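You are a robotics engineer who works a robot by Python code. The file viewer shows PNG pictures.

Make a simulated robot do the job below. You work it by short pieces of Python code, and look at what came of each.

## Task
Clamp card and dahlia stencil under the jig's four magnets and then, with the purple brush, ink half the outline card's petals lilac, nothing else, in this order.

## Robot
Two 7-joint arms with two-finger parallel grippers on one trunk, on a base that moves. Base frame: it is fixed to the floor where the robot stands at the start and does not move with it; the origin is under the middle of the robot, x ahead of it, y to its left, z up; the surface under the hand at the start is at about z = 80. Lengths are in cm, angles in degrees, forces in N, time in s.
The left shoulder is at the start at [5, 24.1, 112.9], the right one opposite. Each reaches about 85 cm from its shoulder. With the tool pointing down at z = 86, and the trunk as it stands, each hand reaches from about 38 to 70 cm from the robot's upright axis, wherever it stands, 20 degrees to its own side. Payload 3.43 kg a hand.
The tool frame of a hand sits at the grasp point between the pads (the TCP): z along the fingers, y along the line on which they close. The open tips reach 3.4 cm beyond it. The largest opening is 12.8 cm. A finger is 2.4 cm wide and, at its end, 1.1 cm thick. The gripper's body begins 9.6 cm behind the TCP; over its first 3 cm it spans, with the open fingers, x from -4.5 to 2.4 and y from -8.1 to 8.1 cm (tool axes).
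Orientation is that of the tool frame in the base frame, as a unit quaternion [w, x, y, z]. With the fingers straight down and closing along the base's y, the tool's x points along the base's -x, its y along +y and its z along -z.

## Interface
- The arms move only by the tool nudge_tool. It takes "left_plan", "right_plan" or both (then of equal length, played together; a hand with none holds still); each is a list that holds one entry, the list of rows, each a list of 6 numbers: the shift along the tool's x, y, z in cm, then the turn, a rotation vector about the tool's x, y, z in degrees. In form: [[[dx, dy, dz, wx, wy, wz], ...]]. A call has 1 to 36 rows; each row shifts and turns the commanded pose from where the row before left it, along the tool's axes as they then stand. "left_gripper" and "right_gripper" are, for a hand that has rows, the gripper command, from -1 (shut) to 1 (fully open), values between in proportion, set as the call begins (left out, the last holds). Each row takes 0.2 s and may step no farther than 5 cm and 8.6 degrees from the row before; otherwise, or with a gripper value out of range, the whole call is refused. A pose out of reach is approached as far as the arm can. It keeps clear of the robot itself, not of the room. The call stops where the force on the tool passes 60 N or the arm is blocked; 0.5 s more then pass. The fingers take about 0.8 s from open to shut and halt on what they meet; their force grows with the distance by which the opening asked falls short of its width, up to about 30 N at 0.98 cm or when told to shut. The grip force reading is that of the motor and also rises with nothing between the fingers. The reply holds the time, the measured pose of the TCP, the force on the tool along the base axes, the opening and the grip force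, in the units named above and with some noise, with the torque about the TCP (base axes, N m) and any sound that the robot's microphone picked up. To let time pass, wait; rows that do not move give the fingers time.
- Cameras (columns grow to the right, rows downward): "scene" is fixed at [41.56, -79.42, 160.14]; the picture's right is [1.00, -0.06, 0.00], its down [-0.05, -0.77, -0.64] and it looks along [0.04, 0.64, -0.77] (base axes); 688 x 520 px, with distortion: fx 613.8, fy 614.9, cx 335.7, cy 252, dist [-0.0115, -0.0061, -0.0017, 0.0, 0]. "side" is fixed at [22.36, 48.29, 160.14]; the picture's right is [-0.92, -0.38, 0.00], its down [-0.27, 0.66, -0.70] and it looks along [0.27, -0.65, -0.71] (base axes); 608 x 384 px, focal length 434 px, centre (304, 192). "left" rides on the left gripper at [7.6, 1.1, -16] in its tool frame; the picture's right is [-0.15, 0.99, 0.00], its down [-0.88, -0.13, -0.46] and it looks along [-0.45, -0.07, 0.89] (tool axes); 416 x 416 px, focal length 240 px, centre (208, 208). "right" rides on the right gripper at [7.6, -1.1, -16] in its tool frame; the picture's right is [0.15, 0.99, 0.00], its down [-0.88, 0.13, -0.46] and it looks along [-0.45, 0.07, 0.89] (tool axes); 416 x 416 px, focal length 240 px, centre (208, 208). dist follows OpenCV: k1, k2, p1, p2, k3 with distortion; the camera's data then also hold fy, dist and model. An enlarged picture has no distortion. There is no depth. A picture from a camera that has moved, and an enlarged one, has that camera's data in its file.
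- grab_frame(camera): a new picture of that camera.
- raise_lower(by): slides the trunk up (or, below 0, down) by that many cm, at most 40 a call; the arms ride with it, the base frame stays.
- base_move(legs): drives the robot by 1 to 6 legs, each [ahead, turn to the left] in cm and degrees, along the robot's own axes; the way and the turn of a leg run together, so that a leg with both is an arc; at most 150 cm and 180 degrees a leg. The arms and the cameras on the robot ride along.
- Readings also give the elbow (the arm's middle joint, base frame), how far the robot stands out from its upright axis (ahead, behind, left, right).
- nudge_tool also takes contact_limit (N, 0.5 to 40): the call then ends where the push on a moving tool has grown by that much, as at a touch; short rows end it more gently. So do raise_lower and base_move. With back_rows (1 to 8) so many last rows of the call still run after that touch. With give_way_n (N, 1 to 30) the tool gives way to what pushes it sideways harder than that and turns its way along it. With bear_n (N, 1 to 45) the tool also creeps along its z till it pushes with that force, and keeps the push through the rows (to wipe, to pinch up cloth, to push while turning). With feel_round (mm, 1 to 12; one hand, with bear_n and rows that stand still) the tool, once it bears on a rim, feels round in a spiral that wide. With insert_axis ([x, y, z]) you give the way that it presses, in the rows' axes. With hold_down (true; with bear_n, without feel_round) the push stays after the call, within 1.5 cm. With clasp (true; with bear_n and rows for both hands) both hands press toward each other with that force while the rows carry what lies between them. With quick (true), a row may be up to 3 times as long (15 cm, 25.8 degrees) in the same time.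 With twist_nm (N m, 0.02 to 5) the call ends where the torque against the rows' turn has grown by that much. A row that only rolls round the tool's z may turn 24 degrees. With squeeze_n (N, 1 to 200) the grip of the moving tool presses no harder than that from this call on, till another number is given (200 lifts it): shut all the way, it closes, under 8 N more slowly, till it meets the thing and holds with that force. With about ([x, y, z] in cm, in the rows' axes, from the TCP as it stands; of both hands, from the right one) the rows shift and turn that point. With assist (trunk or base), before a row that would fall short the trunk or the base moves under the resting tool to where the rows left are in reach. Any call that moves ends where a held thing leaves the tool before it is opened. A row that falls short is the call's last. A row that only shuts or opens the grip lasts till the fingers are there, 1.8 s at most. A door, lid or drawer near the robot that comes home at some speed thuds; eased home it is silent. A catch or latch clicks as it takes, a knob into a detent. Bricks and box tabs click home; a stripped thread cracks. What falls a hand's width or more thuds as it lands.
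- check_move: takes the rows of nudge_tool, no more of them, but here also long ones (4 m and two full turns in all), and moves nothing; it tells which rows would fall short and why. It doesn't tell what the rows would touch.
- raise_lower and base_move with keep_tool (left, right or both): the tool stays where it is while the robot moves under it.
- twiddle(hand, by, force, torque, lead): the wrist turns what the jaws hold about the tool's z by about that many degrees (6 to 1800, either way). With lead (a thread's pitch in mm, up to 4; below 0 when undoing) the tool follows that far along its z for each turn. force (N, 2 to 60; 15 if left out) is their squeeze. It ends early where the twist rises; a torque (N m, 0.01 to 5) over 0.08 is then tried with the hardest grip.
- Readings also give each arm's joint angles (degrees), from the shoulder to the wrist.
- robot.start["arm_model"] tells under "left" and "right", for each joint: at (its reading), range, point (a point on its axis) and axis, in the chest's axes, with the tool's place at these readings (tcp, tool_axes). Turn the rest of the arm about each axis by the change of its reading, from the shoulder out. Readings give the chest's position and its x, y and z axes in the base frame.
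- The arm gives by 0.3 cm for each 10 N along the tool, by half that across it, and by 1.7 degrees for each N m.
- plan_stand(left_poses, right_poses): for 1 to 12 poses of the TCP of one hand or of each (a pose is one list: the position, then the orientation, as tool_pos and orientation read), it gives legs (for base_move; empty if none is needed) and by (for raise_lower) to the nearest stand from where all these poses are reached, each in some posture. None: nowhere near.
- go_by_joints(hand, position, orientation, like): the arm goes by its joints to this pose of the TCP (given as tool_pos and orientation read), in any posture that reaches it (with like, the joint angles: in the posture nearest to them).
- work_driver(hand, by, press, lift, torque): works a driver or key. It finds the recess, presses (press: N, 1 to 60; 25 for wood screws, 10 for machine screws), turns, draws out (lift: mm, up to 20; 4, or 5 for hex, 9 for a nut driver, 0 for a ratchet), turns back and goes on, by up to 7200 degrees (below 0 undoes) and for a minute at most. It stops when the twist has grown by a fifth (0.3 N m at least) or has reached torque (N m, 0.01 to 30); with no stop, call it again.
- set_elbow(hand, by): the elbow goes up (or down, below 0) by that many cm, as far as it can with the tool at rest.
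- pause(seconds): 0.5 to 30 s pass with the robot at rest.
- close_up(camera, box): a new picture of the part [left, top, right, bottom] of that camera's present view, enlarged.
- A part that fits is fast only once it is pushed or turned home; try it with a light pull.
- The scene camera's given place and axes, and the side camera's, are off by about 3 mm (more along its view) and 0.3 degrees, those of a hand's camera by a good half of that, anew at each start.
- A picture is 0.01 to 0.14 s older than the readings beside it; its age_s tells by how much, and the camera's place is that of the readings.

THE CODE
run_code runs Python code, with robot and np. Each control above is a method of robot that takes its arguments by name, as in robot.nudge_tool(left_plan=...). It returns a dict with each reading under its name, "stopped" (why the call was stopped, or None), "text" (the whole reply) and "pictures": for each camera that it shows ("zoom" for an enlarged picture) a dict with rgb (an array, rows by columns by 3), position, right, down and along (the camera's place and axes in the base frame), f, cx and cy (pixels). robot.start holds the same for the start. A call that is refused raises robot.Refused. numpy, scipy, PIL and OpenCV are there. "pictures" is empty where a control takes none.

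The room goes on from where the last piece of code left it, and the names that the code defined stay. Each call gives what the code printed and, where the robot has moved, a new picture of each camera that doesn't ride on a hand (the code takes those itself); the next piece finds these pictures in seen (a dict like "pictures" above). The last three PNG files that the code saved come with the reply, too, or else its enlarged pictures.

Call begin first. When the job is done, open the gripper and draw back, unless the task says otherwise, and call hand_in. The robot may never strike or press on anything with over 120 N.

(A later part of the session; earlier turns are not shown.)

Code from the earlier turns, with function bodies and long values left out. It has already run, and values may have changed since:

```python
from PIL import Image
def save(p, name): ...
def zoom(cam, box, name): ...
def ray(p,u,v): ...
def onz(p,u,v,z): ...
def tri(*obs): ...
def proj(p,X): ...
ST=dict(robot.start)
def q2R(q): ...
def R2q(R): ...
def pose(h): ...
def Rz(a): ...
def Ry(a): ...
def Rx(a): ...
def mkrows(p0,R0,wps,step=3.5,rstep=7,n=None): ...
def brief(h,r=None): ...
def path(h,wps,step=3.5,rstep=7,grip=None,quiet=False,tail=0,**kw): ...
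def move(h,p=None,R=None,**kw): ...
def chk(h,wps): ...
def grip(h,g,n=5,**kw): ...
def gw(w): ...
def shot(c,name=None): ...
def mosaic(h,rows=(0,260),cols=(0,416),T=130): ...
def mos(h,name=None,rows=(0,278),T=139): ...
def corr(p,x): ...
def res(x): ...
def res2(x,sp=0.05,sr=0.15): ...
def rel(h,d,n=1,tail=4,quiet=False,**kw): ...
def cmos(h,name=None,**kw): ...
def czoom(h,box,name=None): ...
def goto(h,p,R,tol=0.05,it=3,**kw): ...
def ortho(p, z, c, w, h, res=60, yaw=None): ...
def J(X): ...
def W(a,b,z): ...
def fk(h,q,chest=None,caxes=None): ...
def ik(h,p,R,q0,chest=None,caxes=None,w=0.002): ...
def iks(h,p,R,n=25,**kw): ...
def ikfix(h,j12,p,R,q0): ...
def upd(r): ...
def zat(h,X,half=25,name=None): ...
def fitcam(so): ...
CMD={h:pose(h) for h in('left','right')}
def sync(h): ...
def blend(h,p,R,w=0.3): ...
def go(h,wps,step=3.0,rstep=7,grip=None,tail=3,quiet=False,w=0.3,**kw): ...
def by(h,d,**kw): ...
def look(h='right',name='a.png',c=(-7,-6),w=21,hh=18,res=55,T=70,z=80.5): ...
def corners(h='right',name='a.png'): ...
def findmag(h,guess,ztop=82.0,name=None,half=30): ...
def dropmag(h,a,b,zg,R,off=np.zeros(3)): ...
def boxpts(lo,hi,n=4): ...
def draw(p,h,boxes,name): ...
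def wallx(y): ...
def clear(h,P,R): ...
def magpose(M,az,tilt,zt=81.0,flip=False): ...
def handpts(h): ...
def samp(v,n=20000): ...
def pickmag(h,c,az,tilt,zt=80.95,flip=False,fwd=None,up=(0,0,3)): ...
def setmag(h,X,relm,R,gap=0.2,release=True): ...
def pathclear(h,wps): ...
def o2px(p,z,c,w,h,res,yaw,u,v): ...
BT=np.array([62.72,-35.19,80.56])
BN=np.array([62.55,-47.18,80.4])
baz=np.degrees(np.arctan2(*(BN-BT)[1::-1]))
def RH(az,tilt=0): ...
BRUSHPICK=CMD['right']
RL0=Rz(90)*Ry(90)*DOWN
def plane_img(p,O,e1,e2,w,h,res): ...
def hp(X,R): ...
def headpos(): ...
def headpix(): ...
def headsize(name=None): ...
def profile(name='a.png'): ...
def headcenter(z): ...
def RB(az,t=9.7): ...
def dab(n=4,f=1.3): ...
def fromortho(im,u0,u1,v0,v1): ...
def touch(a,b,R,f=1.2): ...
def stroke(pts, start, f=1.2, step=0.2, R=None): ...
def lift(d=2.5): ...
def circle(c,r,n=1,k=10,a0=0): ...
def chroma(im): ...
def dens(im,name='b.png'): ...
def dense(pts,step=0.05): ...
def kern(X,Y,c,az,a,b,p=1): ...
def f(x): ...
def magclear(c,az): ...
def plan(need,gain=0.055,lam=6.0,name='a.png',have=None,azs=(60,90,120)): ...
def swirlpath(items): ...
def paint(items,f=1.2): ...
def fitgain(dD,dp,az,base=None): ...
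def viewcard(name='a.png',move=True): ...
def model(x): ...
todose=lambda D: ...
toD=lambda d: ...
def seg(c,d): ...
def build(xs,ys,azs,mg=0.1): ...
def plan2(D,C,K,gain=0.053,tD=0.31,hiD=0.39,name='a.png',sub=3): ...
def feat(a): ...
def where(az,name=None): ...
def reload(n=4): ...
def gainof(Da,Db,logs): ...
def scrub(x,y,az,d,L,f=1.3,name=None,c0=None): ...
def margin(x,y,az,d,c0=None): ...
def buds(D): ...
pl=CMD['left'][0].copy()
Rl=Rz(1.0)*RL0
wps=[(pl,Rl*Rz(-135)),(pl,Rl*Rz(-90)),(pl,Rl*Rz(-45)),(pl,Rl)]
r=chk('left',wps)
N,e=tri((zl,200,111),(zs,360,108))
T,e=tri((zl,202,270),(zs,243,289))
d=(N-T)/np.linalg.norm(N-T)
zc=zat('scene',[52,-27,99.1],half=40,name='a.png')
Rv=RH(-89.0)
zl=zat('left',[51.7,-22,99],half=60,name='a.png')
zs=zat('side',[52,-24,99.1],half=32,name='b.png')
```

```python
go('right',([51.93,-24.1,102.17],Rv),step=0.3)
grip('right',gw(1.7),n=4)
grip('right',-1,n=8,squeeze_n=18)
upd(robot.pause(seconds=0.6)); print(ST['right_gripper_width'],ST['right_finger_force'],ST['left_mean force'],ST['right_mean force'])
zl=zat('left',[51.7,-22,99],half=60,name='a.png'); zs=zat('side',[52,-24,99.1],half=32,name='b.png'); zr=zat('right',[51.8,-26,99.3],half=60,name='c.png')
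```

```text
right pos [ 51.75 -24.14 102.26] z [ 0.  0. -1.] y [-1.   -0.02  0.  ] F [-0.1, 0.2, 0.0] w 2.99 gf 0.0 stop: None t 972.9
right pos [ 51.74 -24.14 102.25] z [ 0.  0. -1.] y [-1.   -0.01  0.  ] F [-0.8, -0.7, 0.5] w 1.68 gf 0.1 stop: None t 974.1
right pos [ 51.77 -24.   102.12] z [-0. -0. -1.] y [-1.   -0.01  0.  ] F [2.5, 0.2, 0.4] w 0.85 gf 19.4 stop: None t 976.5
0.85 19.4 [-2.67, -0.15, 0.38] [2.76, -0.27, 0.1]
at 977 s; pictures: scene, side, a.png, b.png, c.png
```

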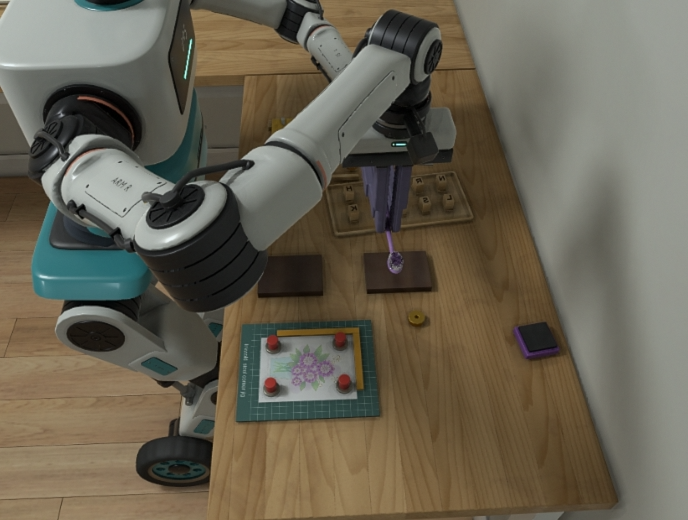

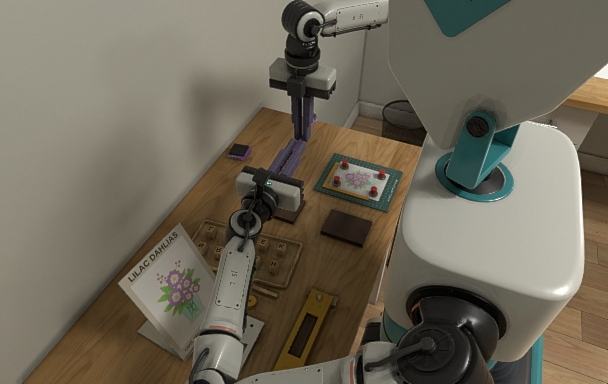

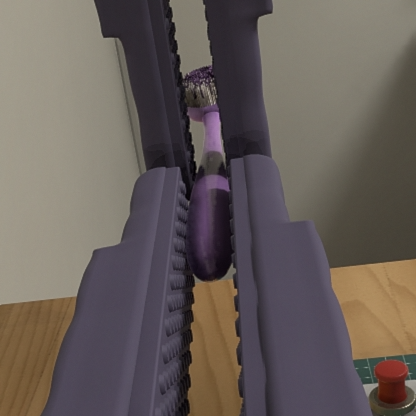

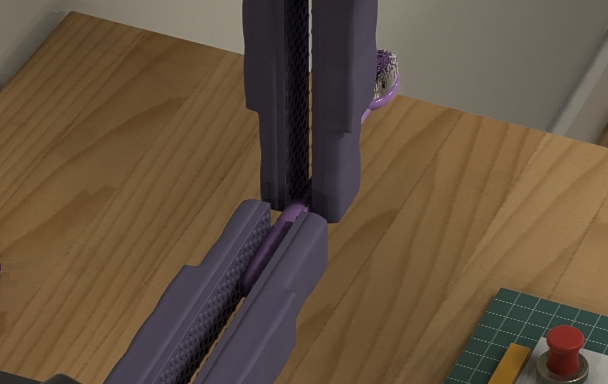

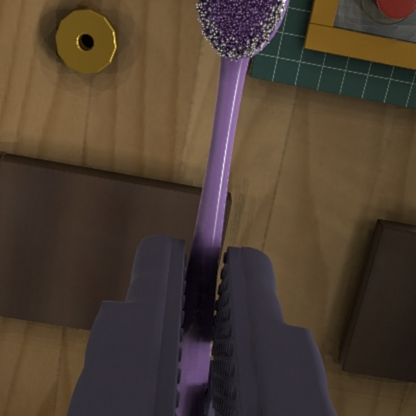

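```python
by('right',[0.12,0,0],step=0.2)
grip('left',gw(3.6),n=6)
by('left',[0,7.3,0],step=1.2)
upd(robot.pause(seconds=0.5)); print(ST['right_gripper_width'],ST['right_finger_force'])
zl=zat('left',[51.8,-24,99.3],half=45,name='a.png'); zs=zat('side',[52,-24,99.1],half=32,name='b.png'); zr=zat('right',[51.8,-28,99.3],half=60,name='c.png')
```

```text
right pos [ 51.98 -24.02 102.15] z [-0. -0. -1.] y [-1.   -0.01  0.  ] F [0.9, -0.8, 0.0] w 0.85 gf 19.0 stop: None t 978.0
left pos [ 51.91 -18.33  98.91] z [ 0.02 -1.   -0.  ] y [-1.   -0.02  0.01] F [-0.1, 0.8, -0.5] w 3.59 gf 0.0 stop: None t 979.8
left pos [ 51.87 -10.99  98.8 ] z [ 0.02 -1.   -0.  ] y [-1.   -0.02  0.  ] F [-0.7, -0.4, 0.3] w 3.59 gf 0.0 stop: None t 981.9
0.85 19.2
at 982 s; pictures: scene, side, a.png, b.png, c.png
```

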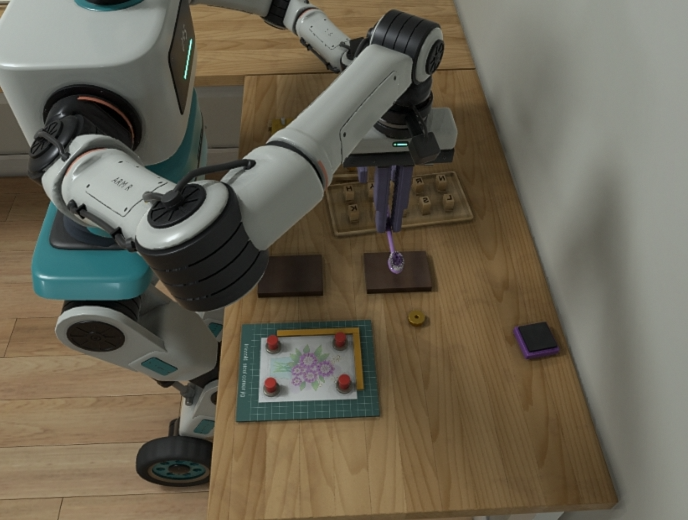

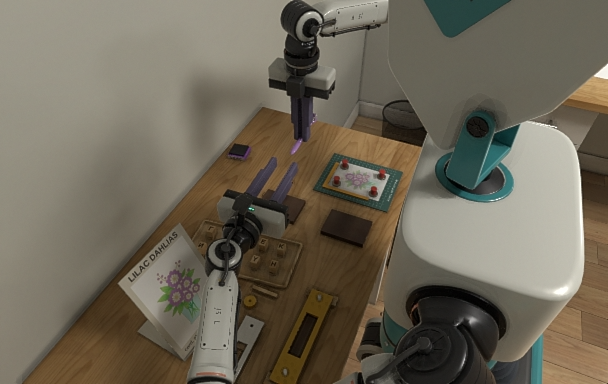

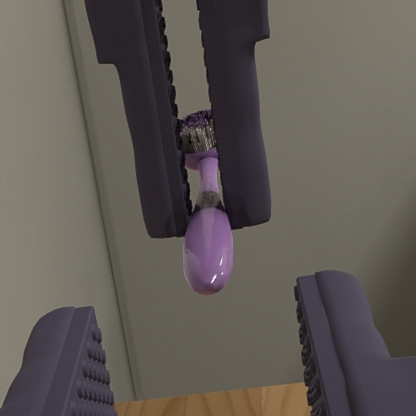

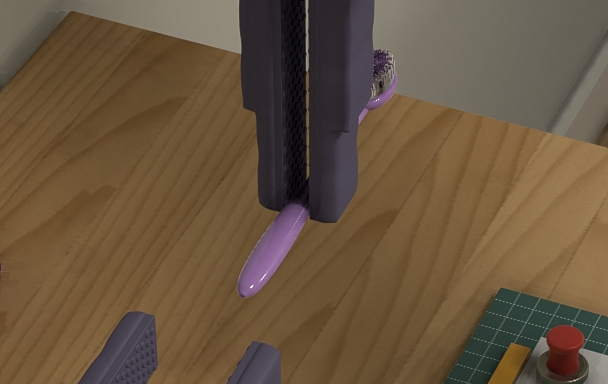

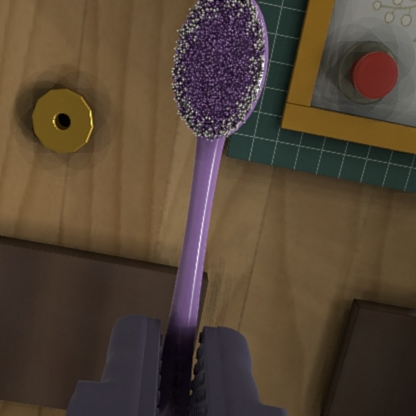

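```python
Pp,Rp_=BRUSHPICK
wps=[([55,-31,101],Rv),([60,-38,94],Rp_),(Pp+[0,-0.1,4],Rp_)]
r=chk('right',wps+[(Pp,Rp_)])
if r['text']=='every row is in reach':
    go('right',wps,step=1.5)
    go('right',(Pp+[0,-0.1,0.9],Rp_),step=0.6)
zs=zat('scene',[62.6,-43,80.5],half=50,name='a.png'); zd=zat('side',[62.6,-42,80.5],half=30,name='b.png'); zr=zat('right',[62.6,-45,81],half=70,name='c.png')
```

```text
every row is in reach
right pos [ 62.56 -41.56  87.48] z [ 0.01 -0.   -1.  ] y [-1.    0.02 -0.01] F [0.5, -0.1, 0.1] w 0.85 gf 19.8 stop: None t 987.1
right pos [ 62.62 -41.55  84.32] z [ 0. -0. -1.] y [-1.    0.02 -0.  ] F [-0.3, 0.9, 0.1] w 0.85 gf 18.6 stop: None t 989.0
at 989 s; pictures: scene, side, a.png, b.png, c.png
```

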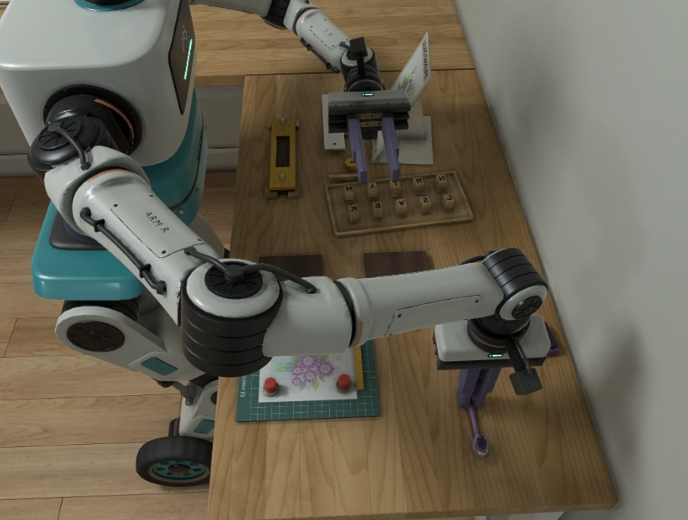

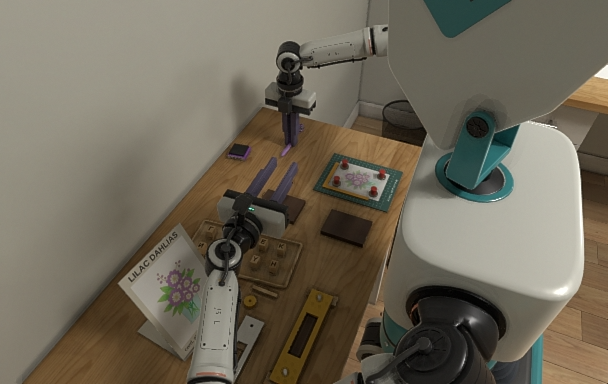

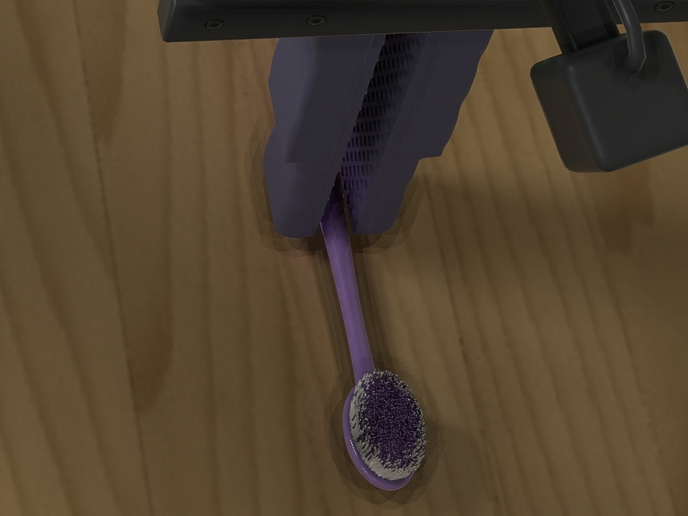

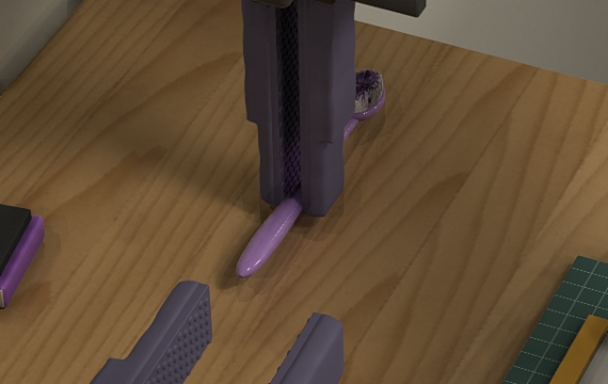

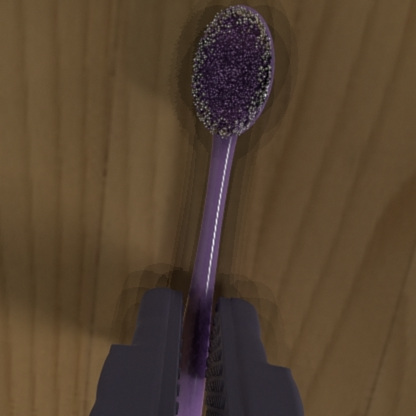

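```python
r=go('right',(Pp+[0,-0.1,-0.08],Rp_),step=0.1,contact_limit=1.8,tail=3)
upd(robot.pause(seconds=0.6)); print(pose('right')[0],ST['right_mean force'])
```

```text
right pos [ 62.56 -41.43  83.54] z [ 0. -0. -1.] y [-1.    0.02 -0.  ] F [-0.5, -0.1, 1.0] w 0.85 gf 19.6 stop: stopped in row 8 (right hand): the force on the tool changed by as much as was asked; the commanded pose now lies on the row's line, as far along as the tool got t 991.2
[ 62.56 -41.43  83.54] [-0.25, -0.13, 0.26]
at 992 s; pictures: scene, side
```

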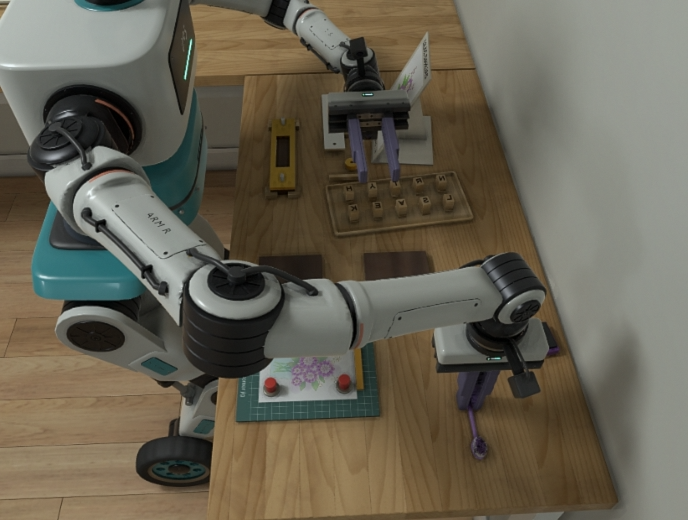

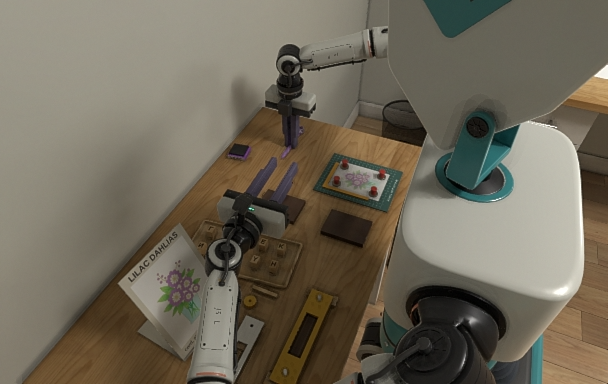

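```python
grip('right',gw(1.35),n=8)
upd(robot.pause(seconds=0.8))
grip('right',gw(4.0),n=6)
upd(robot.pause(seconds=0.8))
zs=zat('scene',[62.6,-43,80.5],half=50,name='a.png'); zd=zat('side',[62.6,-42,80.5],half=30,name='b.png'); zr=zat('right',[62.6,-45,81],half=70,name='c.png')
```

```text
right pos [ 62.54 -41.59  83.53] z [ 0. -0. -1.] y [-1.    0.02 -0.  ] F [-0.2, 0.6, -0.2] w 1.38 gf 0.1 stop: None t 993.8
right pos [ 62.54 -41.59  83.52] z [ 0. -0. -1.] y [-1.    0.02 -0.  ] F [0.2, 0.1, -0.7] w 3.98 gf 0.1 stop: None t 996.4
at 997 s; pictures: scene, side, a.png, b.png, c.png
```

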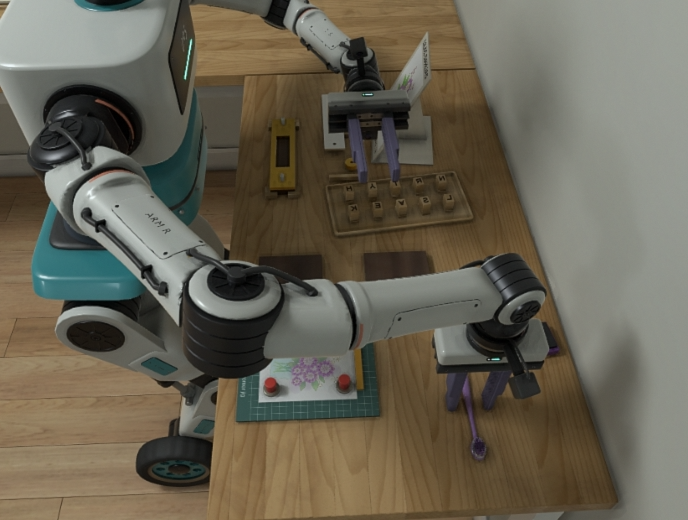

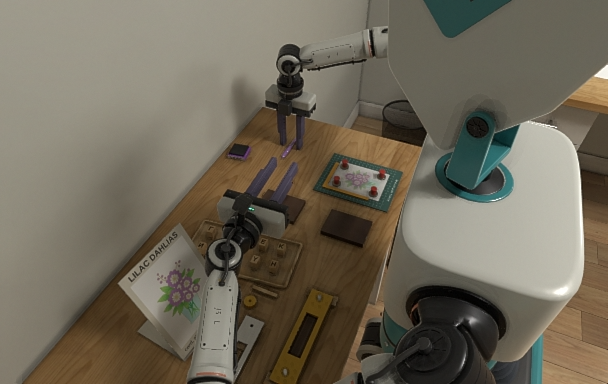

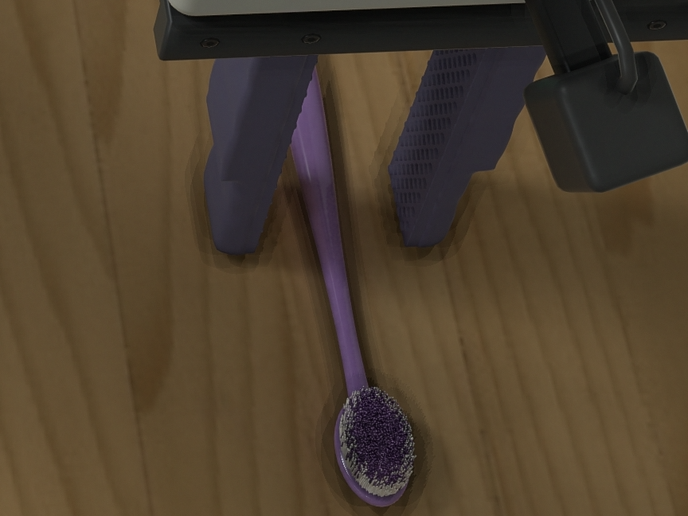

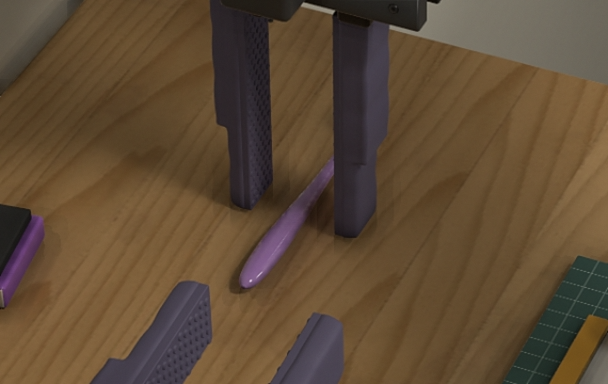

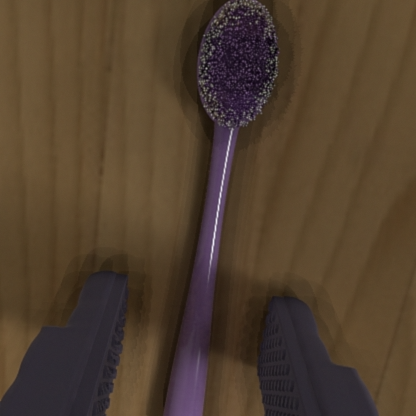

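```python
by('right',[0,0,4],step=1)
wps=[([60,-41,100],Rp_),([54,-38,103],RH(-45)),([52,-36,104],RH(0))]
r=chk('right',wps)
if r['text']=='every row is in reach': go('right',wps,step=2.5,grip=1)
pl,Rl_=CMD['left']
wps=[(pl+[0,0,5],Rl_),(pl+[-3,4,12],Rl_)]
r=chk('left',wps)
if r['text']=='every row is in reach': go('left',wps,step=2); grip('left',1,n=6)
upd(robot.pause(seconds=1))
s0=robot.start['pictures']; 
for cam,nm in (('scene','a.png'),('side','b.png')):
    p=shot(cam); Image.fromarray(np.hstack([s0[cam]['rgb'],p['rgb']])).save(nm)
```

```text
right pos [ 62.64 -41.71  87.53] z [ 0. -0. -1.] y [-1.    0.02 -0.  ] F [0.5, -0.7, -0.4] w 3.98 gf 0.1 stop: None t 998.7
every row is in reach
right pos [ 51.96 -36.03 104.04] z [-0.  0. -1.] y [-0. -1. -0.] F [-0.3, -0.6, 0.0] w 12.79 gf 0.1 stop: None t 1003.4
every row is in reach
left pos [ 48.98  -7.03 111.06] z [ 0.02 -1.   -0.  ] y [-1.   -0.02  0.01] F [0.2, 0.0, -0.5] w 3.59 gf 0.0 stop: None t 1005.7
left pos [ 48.99  -7.03 111.05] z [ 0.02 -1.   -0.  ] y [-1.   -0.02  0.01] F [-0.2, -0.2, 0.3] w 12.82 gf 0.0 stop: None t 1008.5
at 1010 s; pictures: scene, side, a.png, b.png
```

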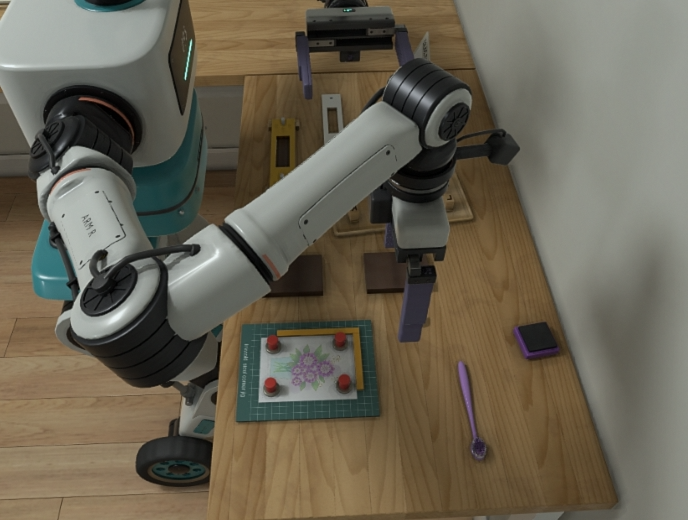

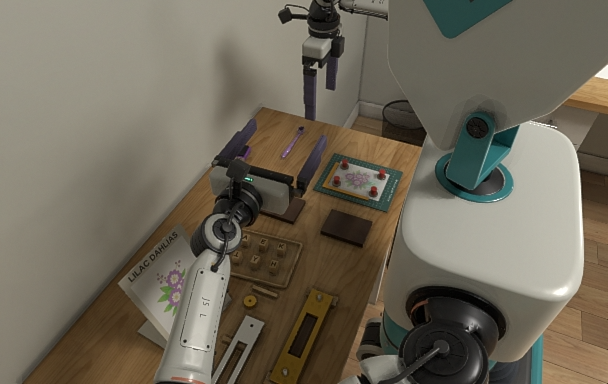

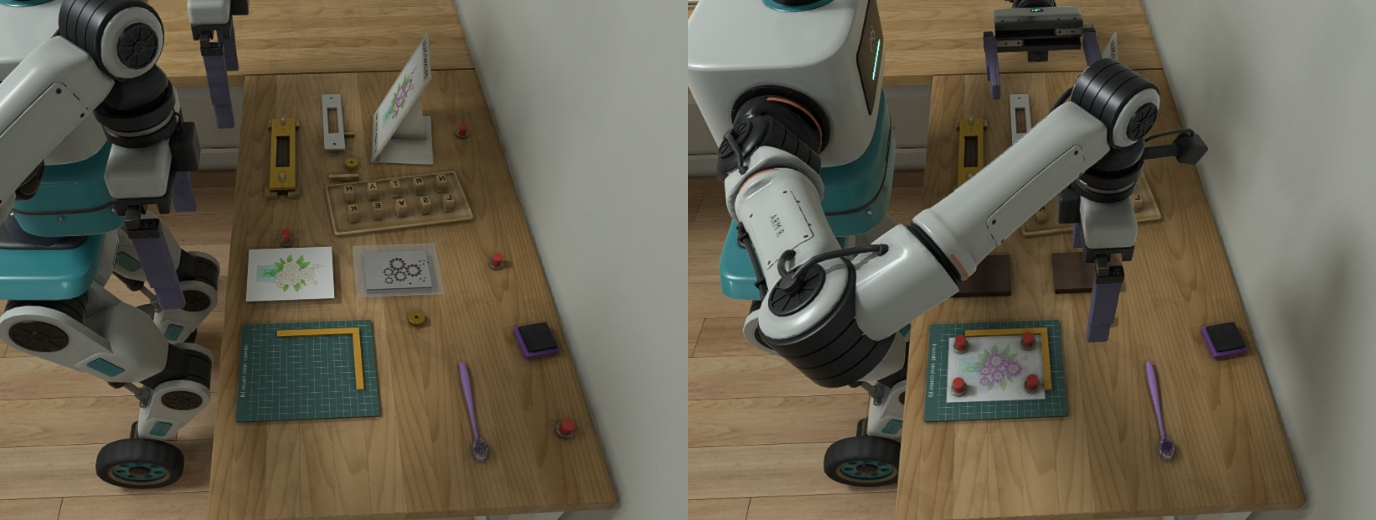

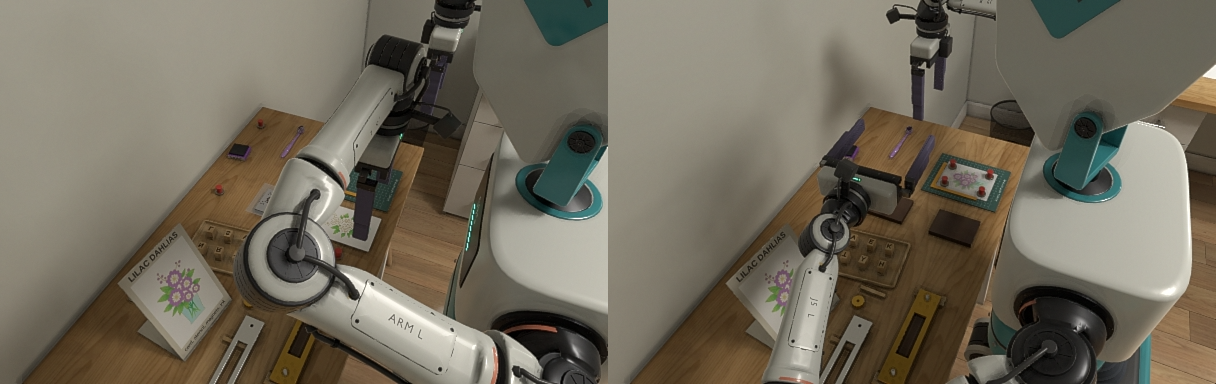

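```python
upd(robot.pause(seconds=2))
z1=czoom('scene',[235,312,385,425],'a.png')
z2=zat('right',W(-6.9,-5.3,80.5),half=52,name='b.png')
print(ST['text'])
```

```text
time_s: 1011.5
left_tool_pos: [48.99, -7.03, 111.05]
left_orientation: [0.496, 0.507, -0.494, 0.503]
left_force: [0.0, 0.1, -0.3]
left_mean force: [0.15, 0.15, -0.03]
left_ft_torque: [0.0, 0.02, -0.01]
left_gripper_width: 12.82
left_finger_force: 0.1
left_joint angles: [75.1, 44.2, -74.2, 119.2, -37.9, 18.6, -57.1]
left_elbow: [38.13, 44.45, 106.42]
right_tool_pos: [51.97, -36.04, 104.04]
right_orientation: [-0.001, 1.0, -0.001, -0.002]
right_force: [0.5, 0.6, 0.3]
right_mean force: [0.03, -0.01, 0.09]
right_ft_torque: [0.02, -0.03, -0.01]
right_gripper_width: 12.79
right_finger_force: 0.1
right_joint angles: [122.0, 65.5, -101.2, 100.7, -73.3, 105.3, 36.2]
right_elbow: [27.55, -51.67, 119.13]
trunk travel left (down, up): [-29.0, 11.1]
robot x, y, heading: [10.21, -0.2, 0.0]
stands out: [52.1, 28.0, 50.9, 58.0]
chest position: [10.03, -0.02, 111.79]
chest axes: [[1.0, 0.0, 0.0], [0.0, 1.0, 0.0], [0.0, 0.0, 1.0]]
at 1012 s; pictures: scene, side, a.png, b.png
```

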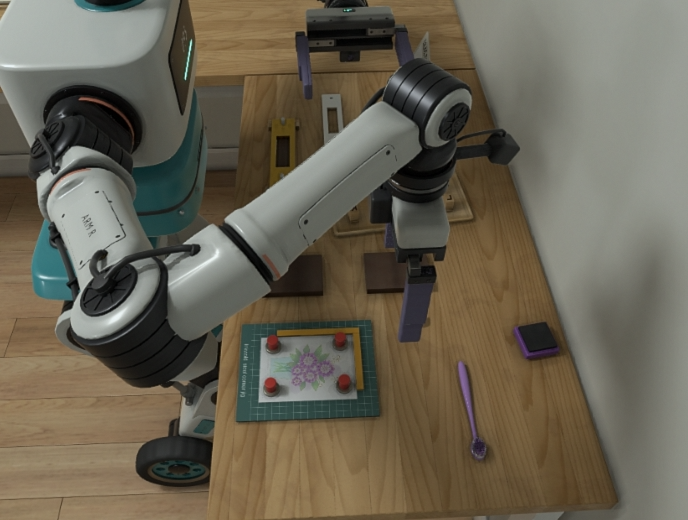

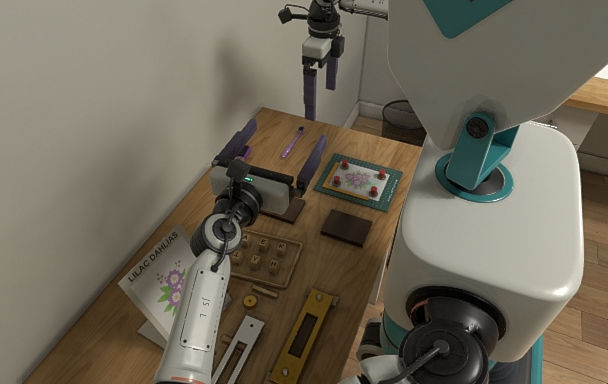

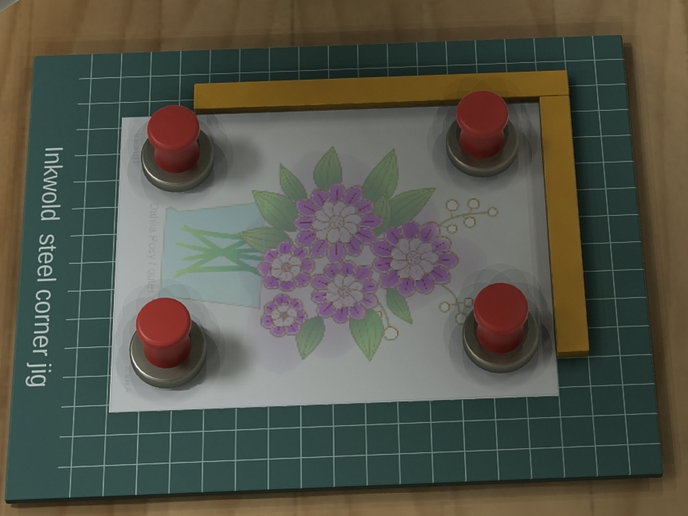

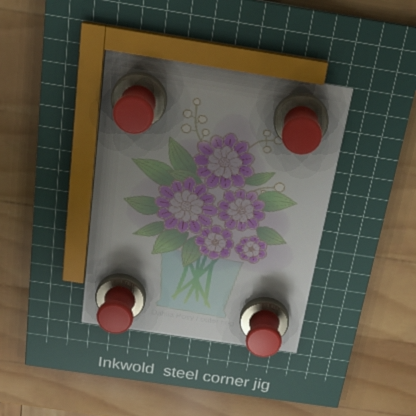

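Request:
hand_in()

```text
Handed in.
```

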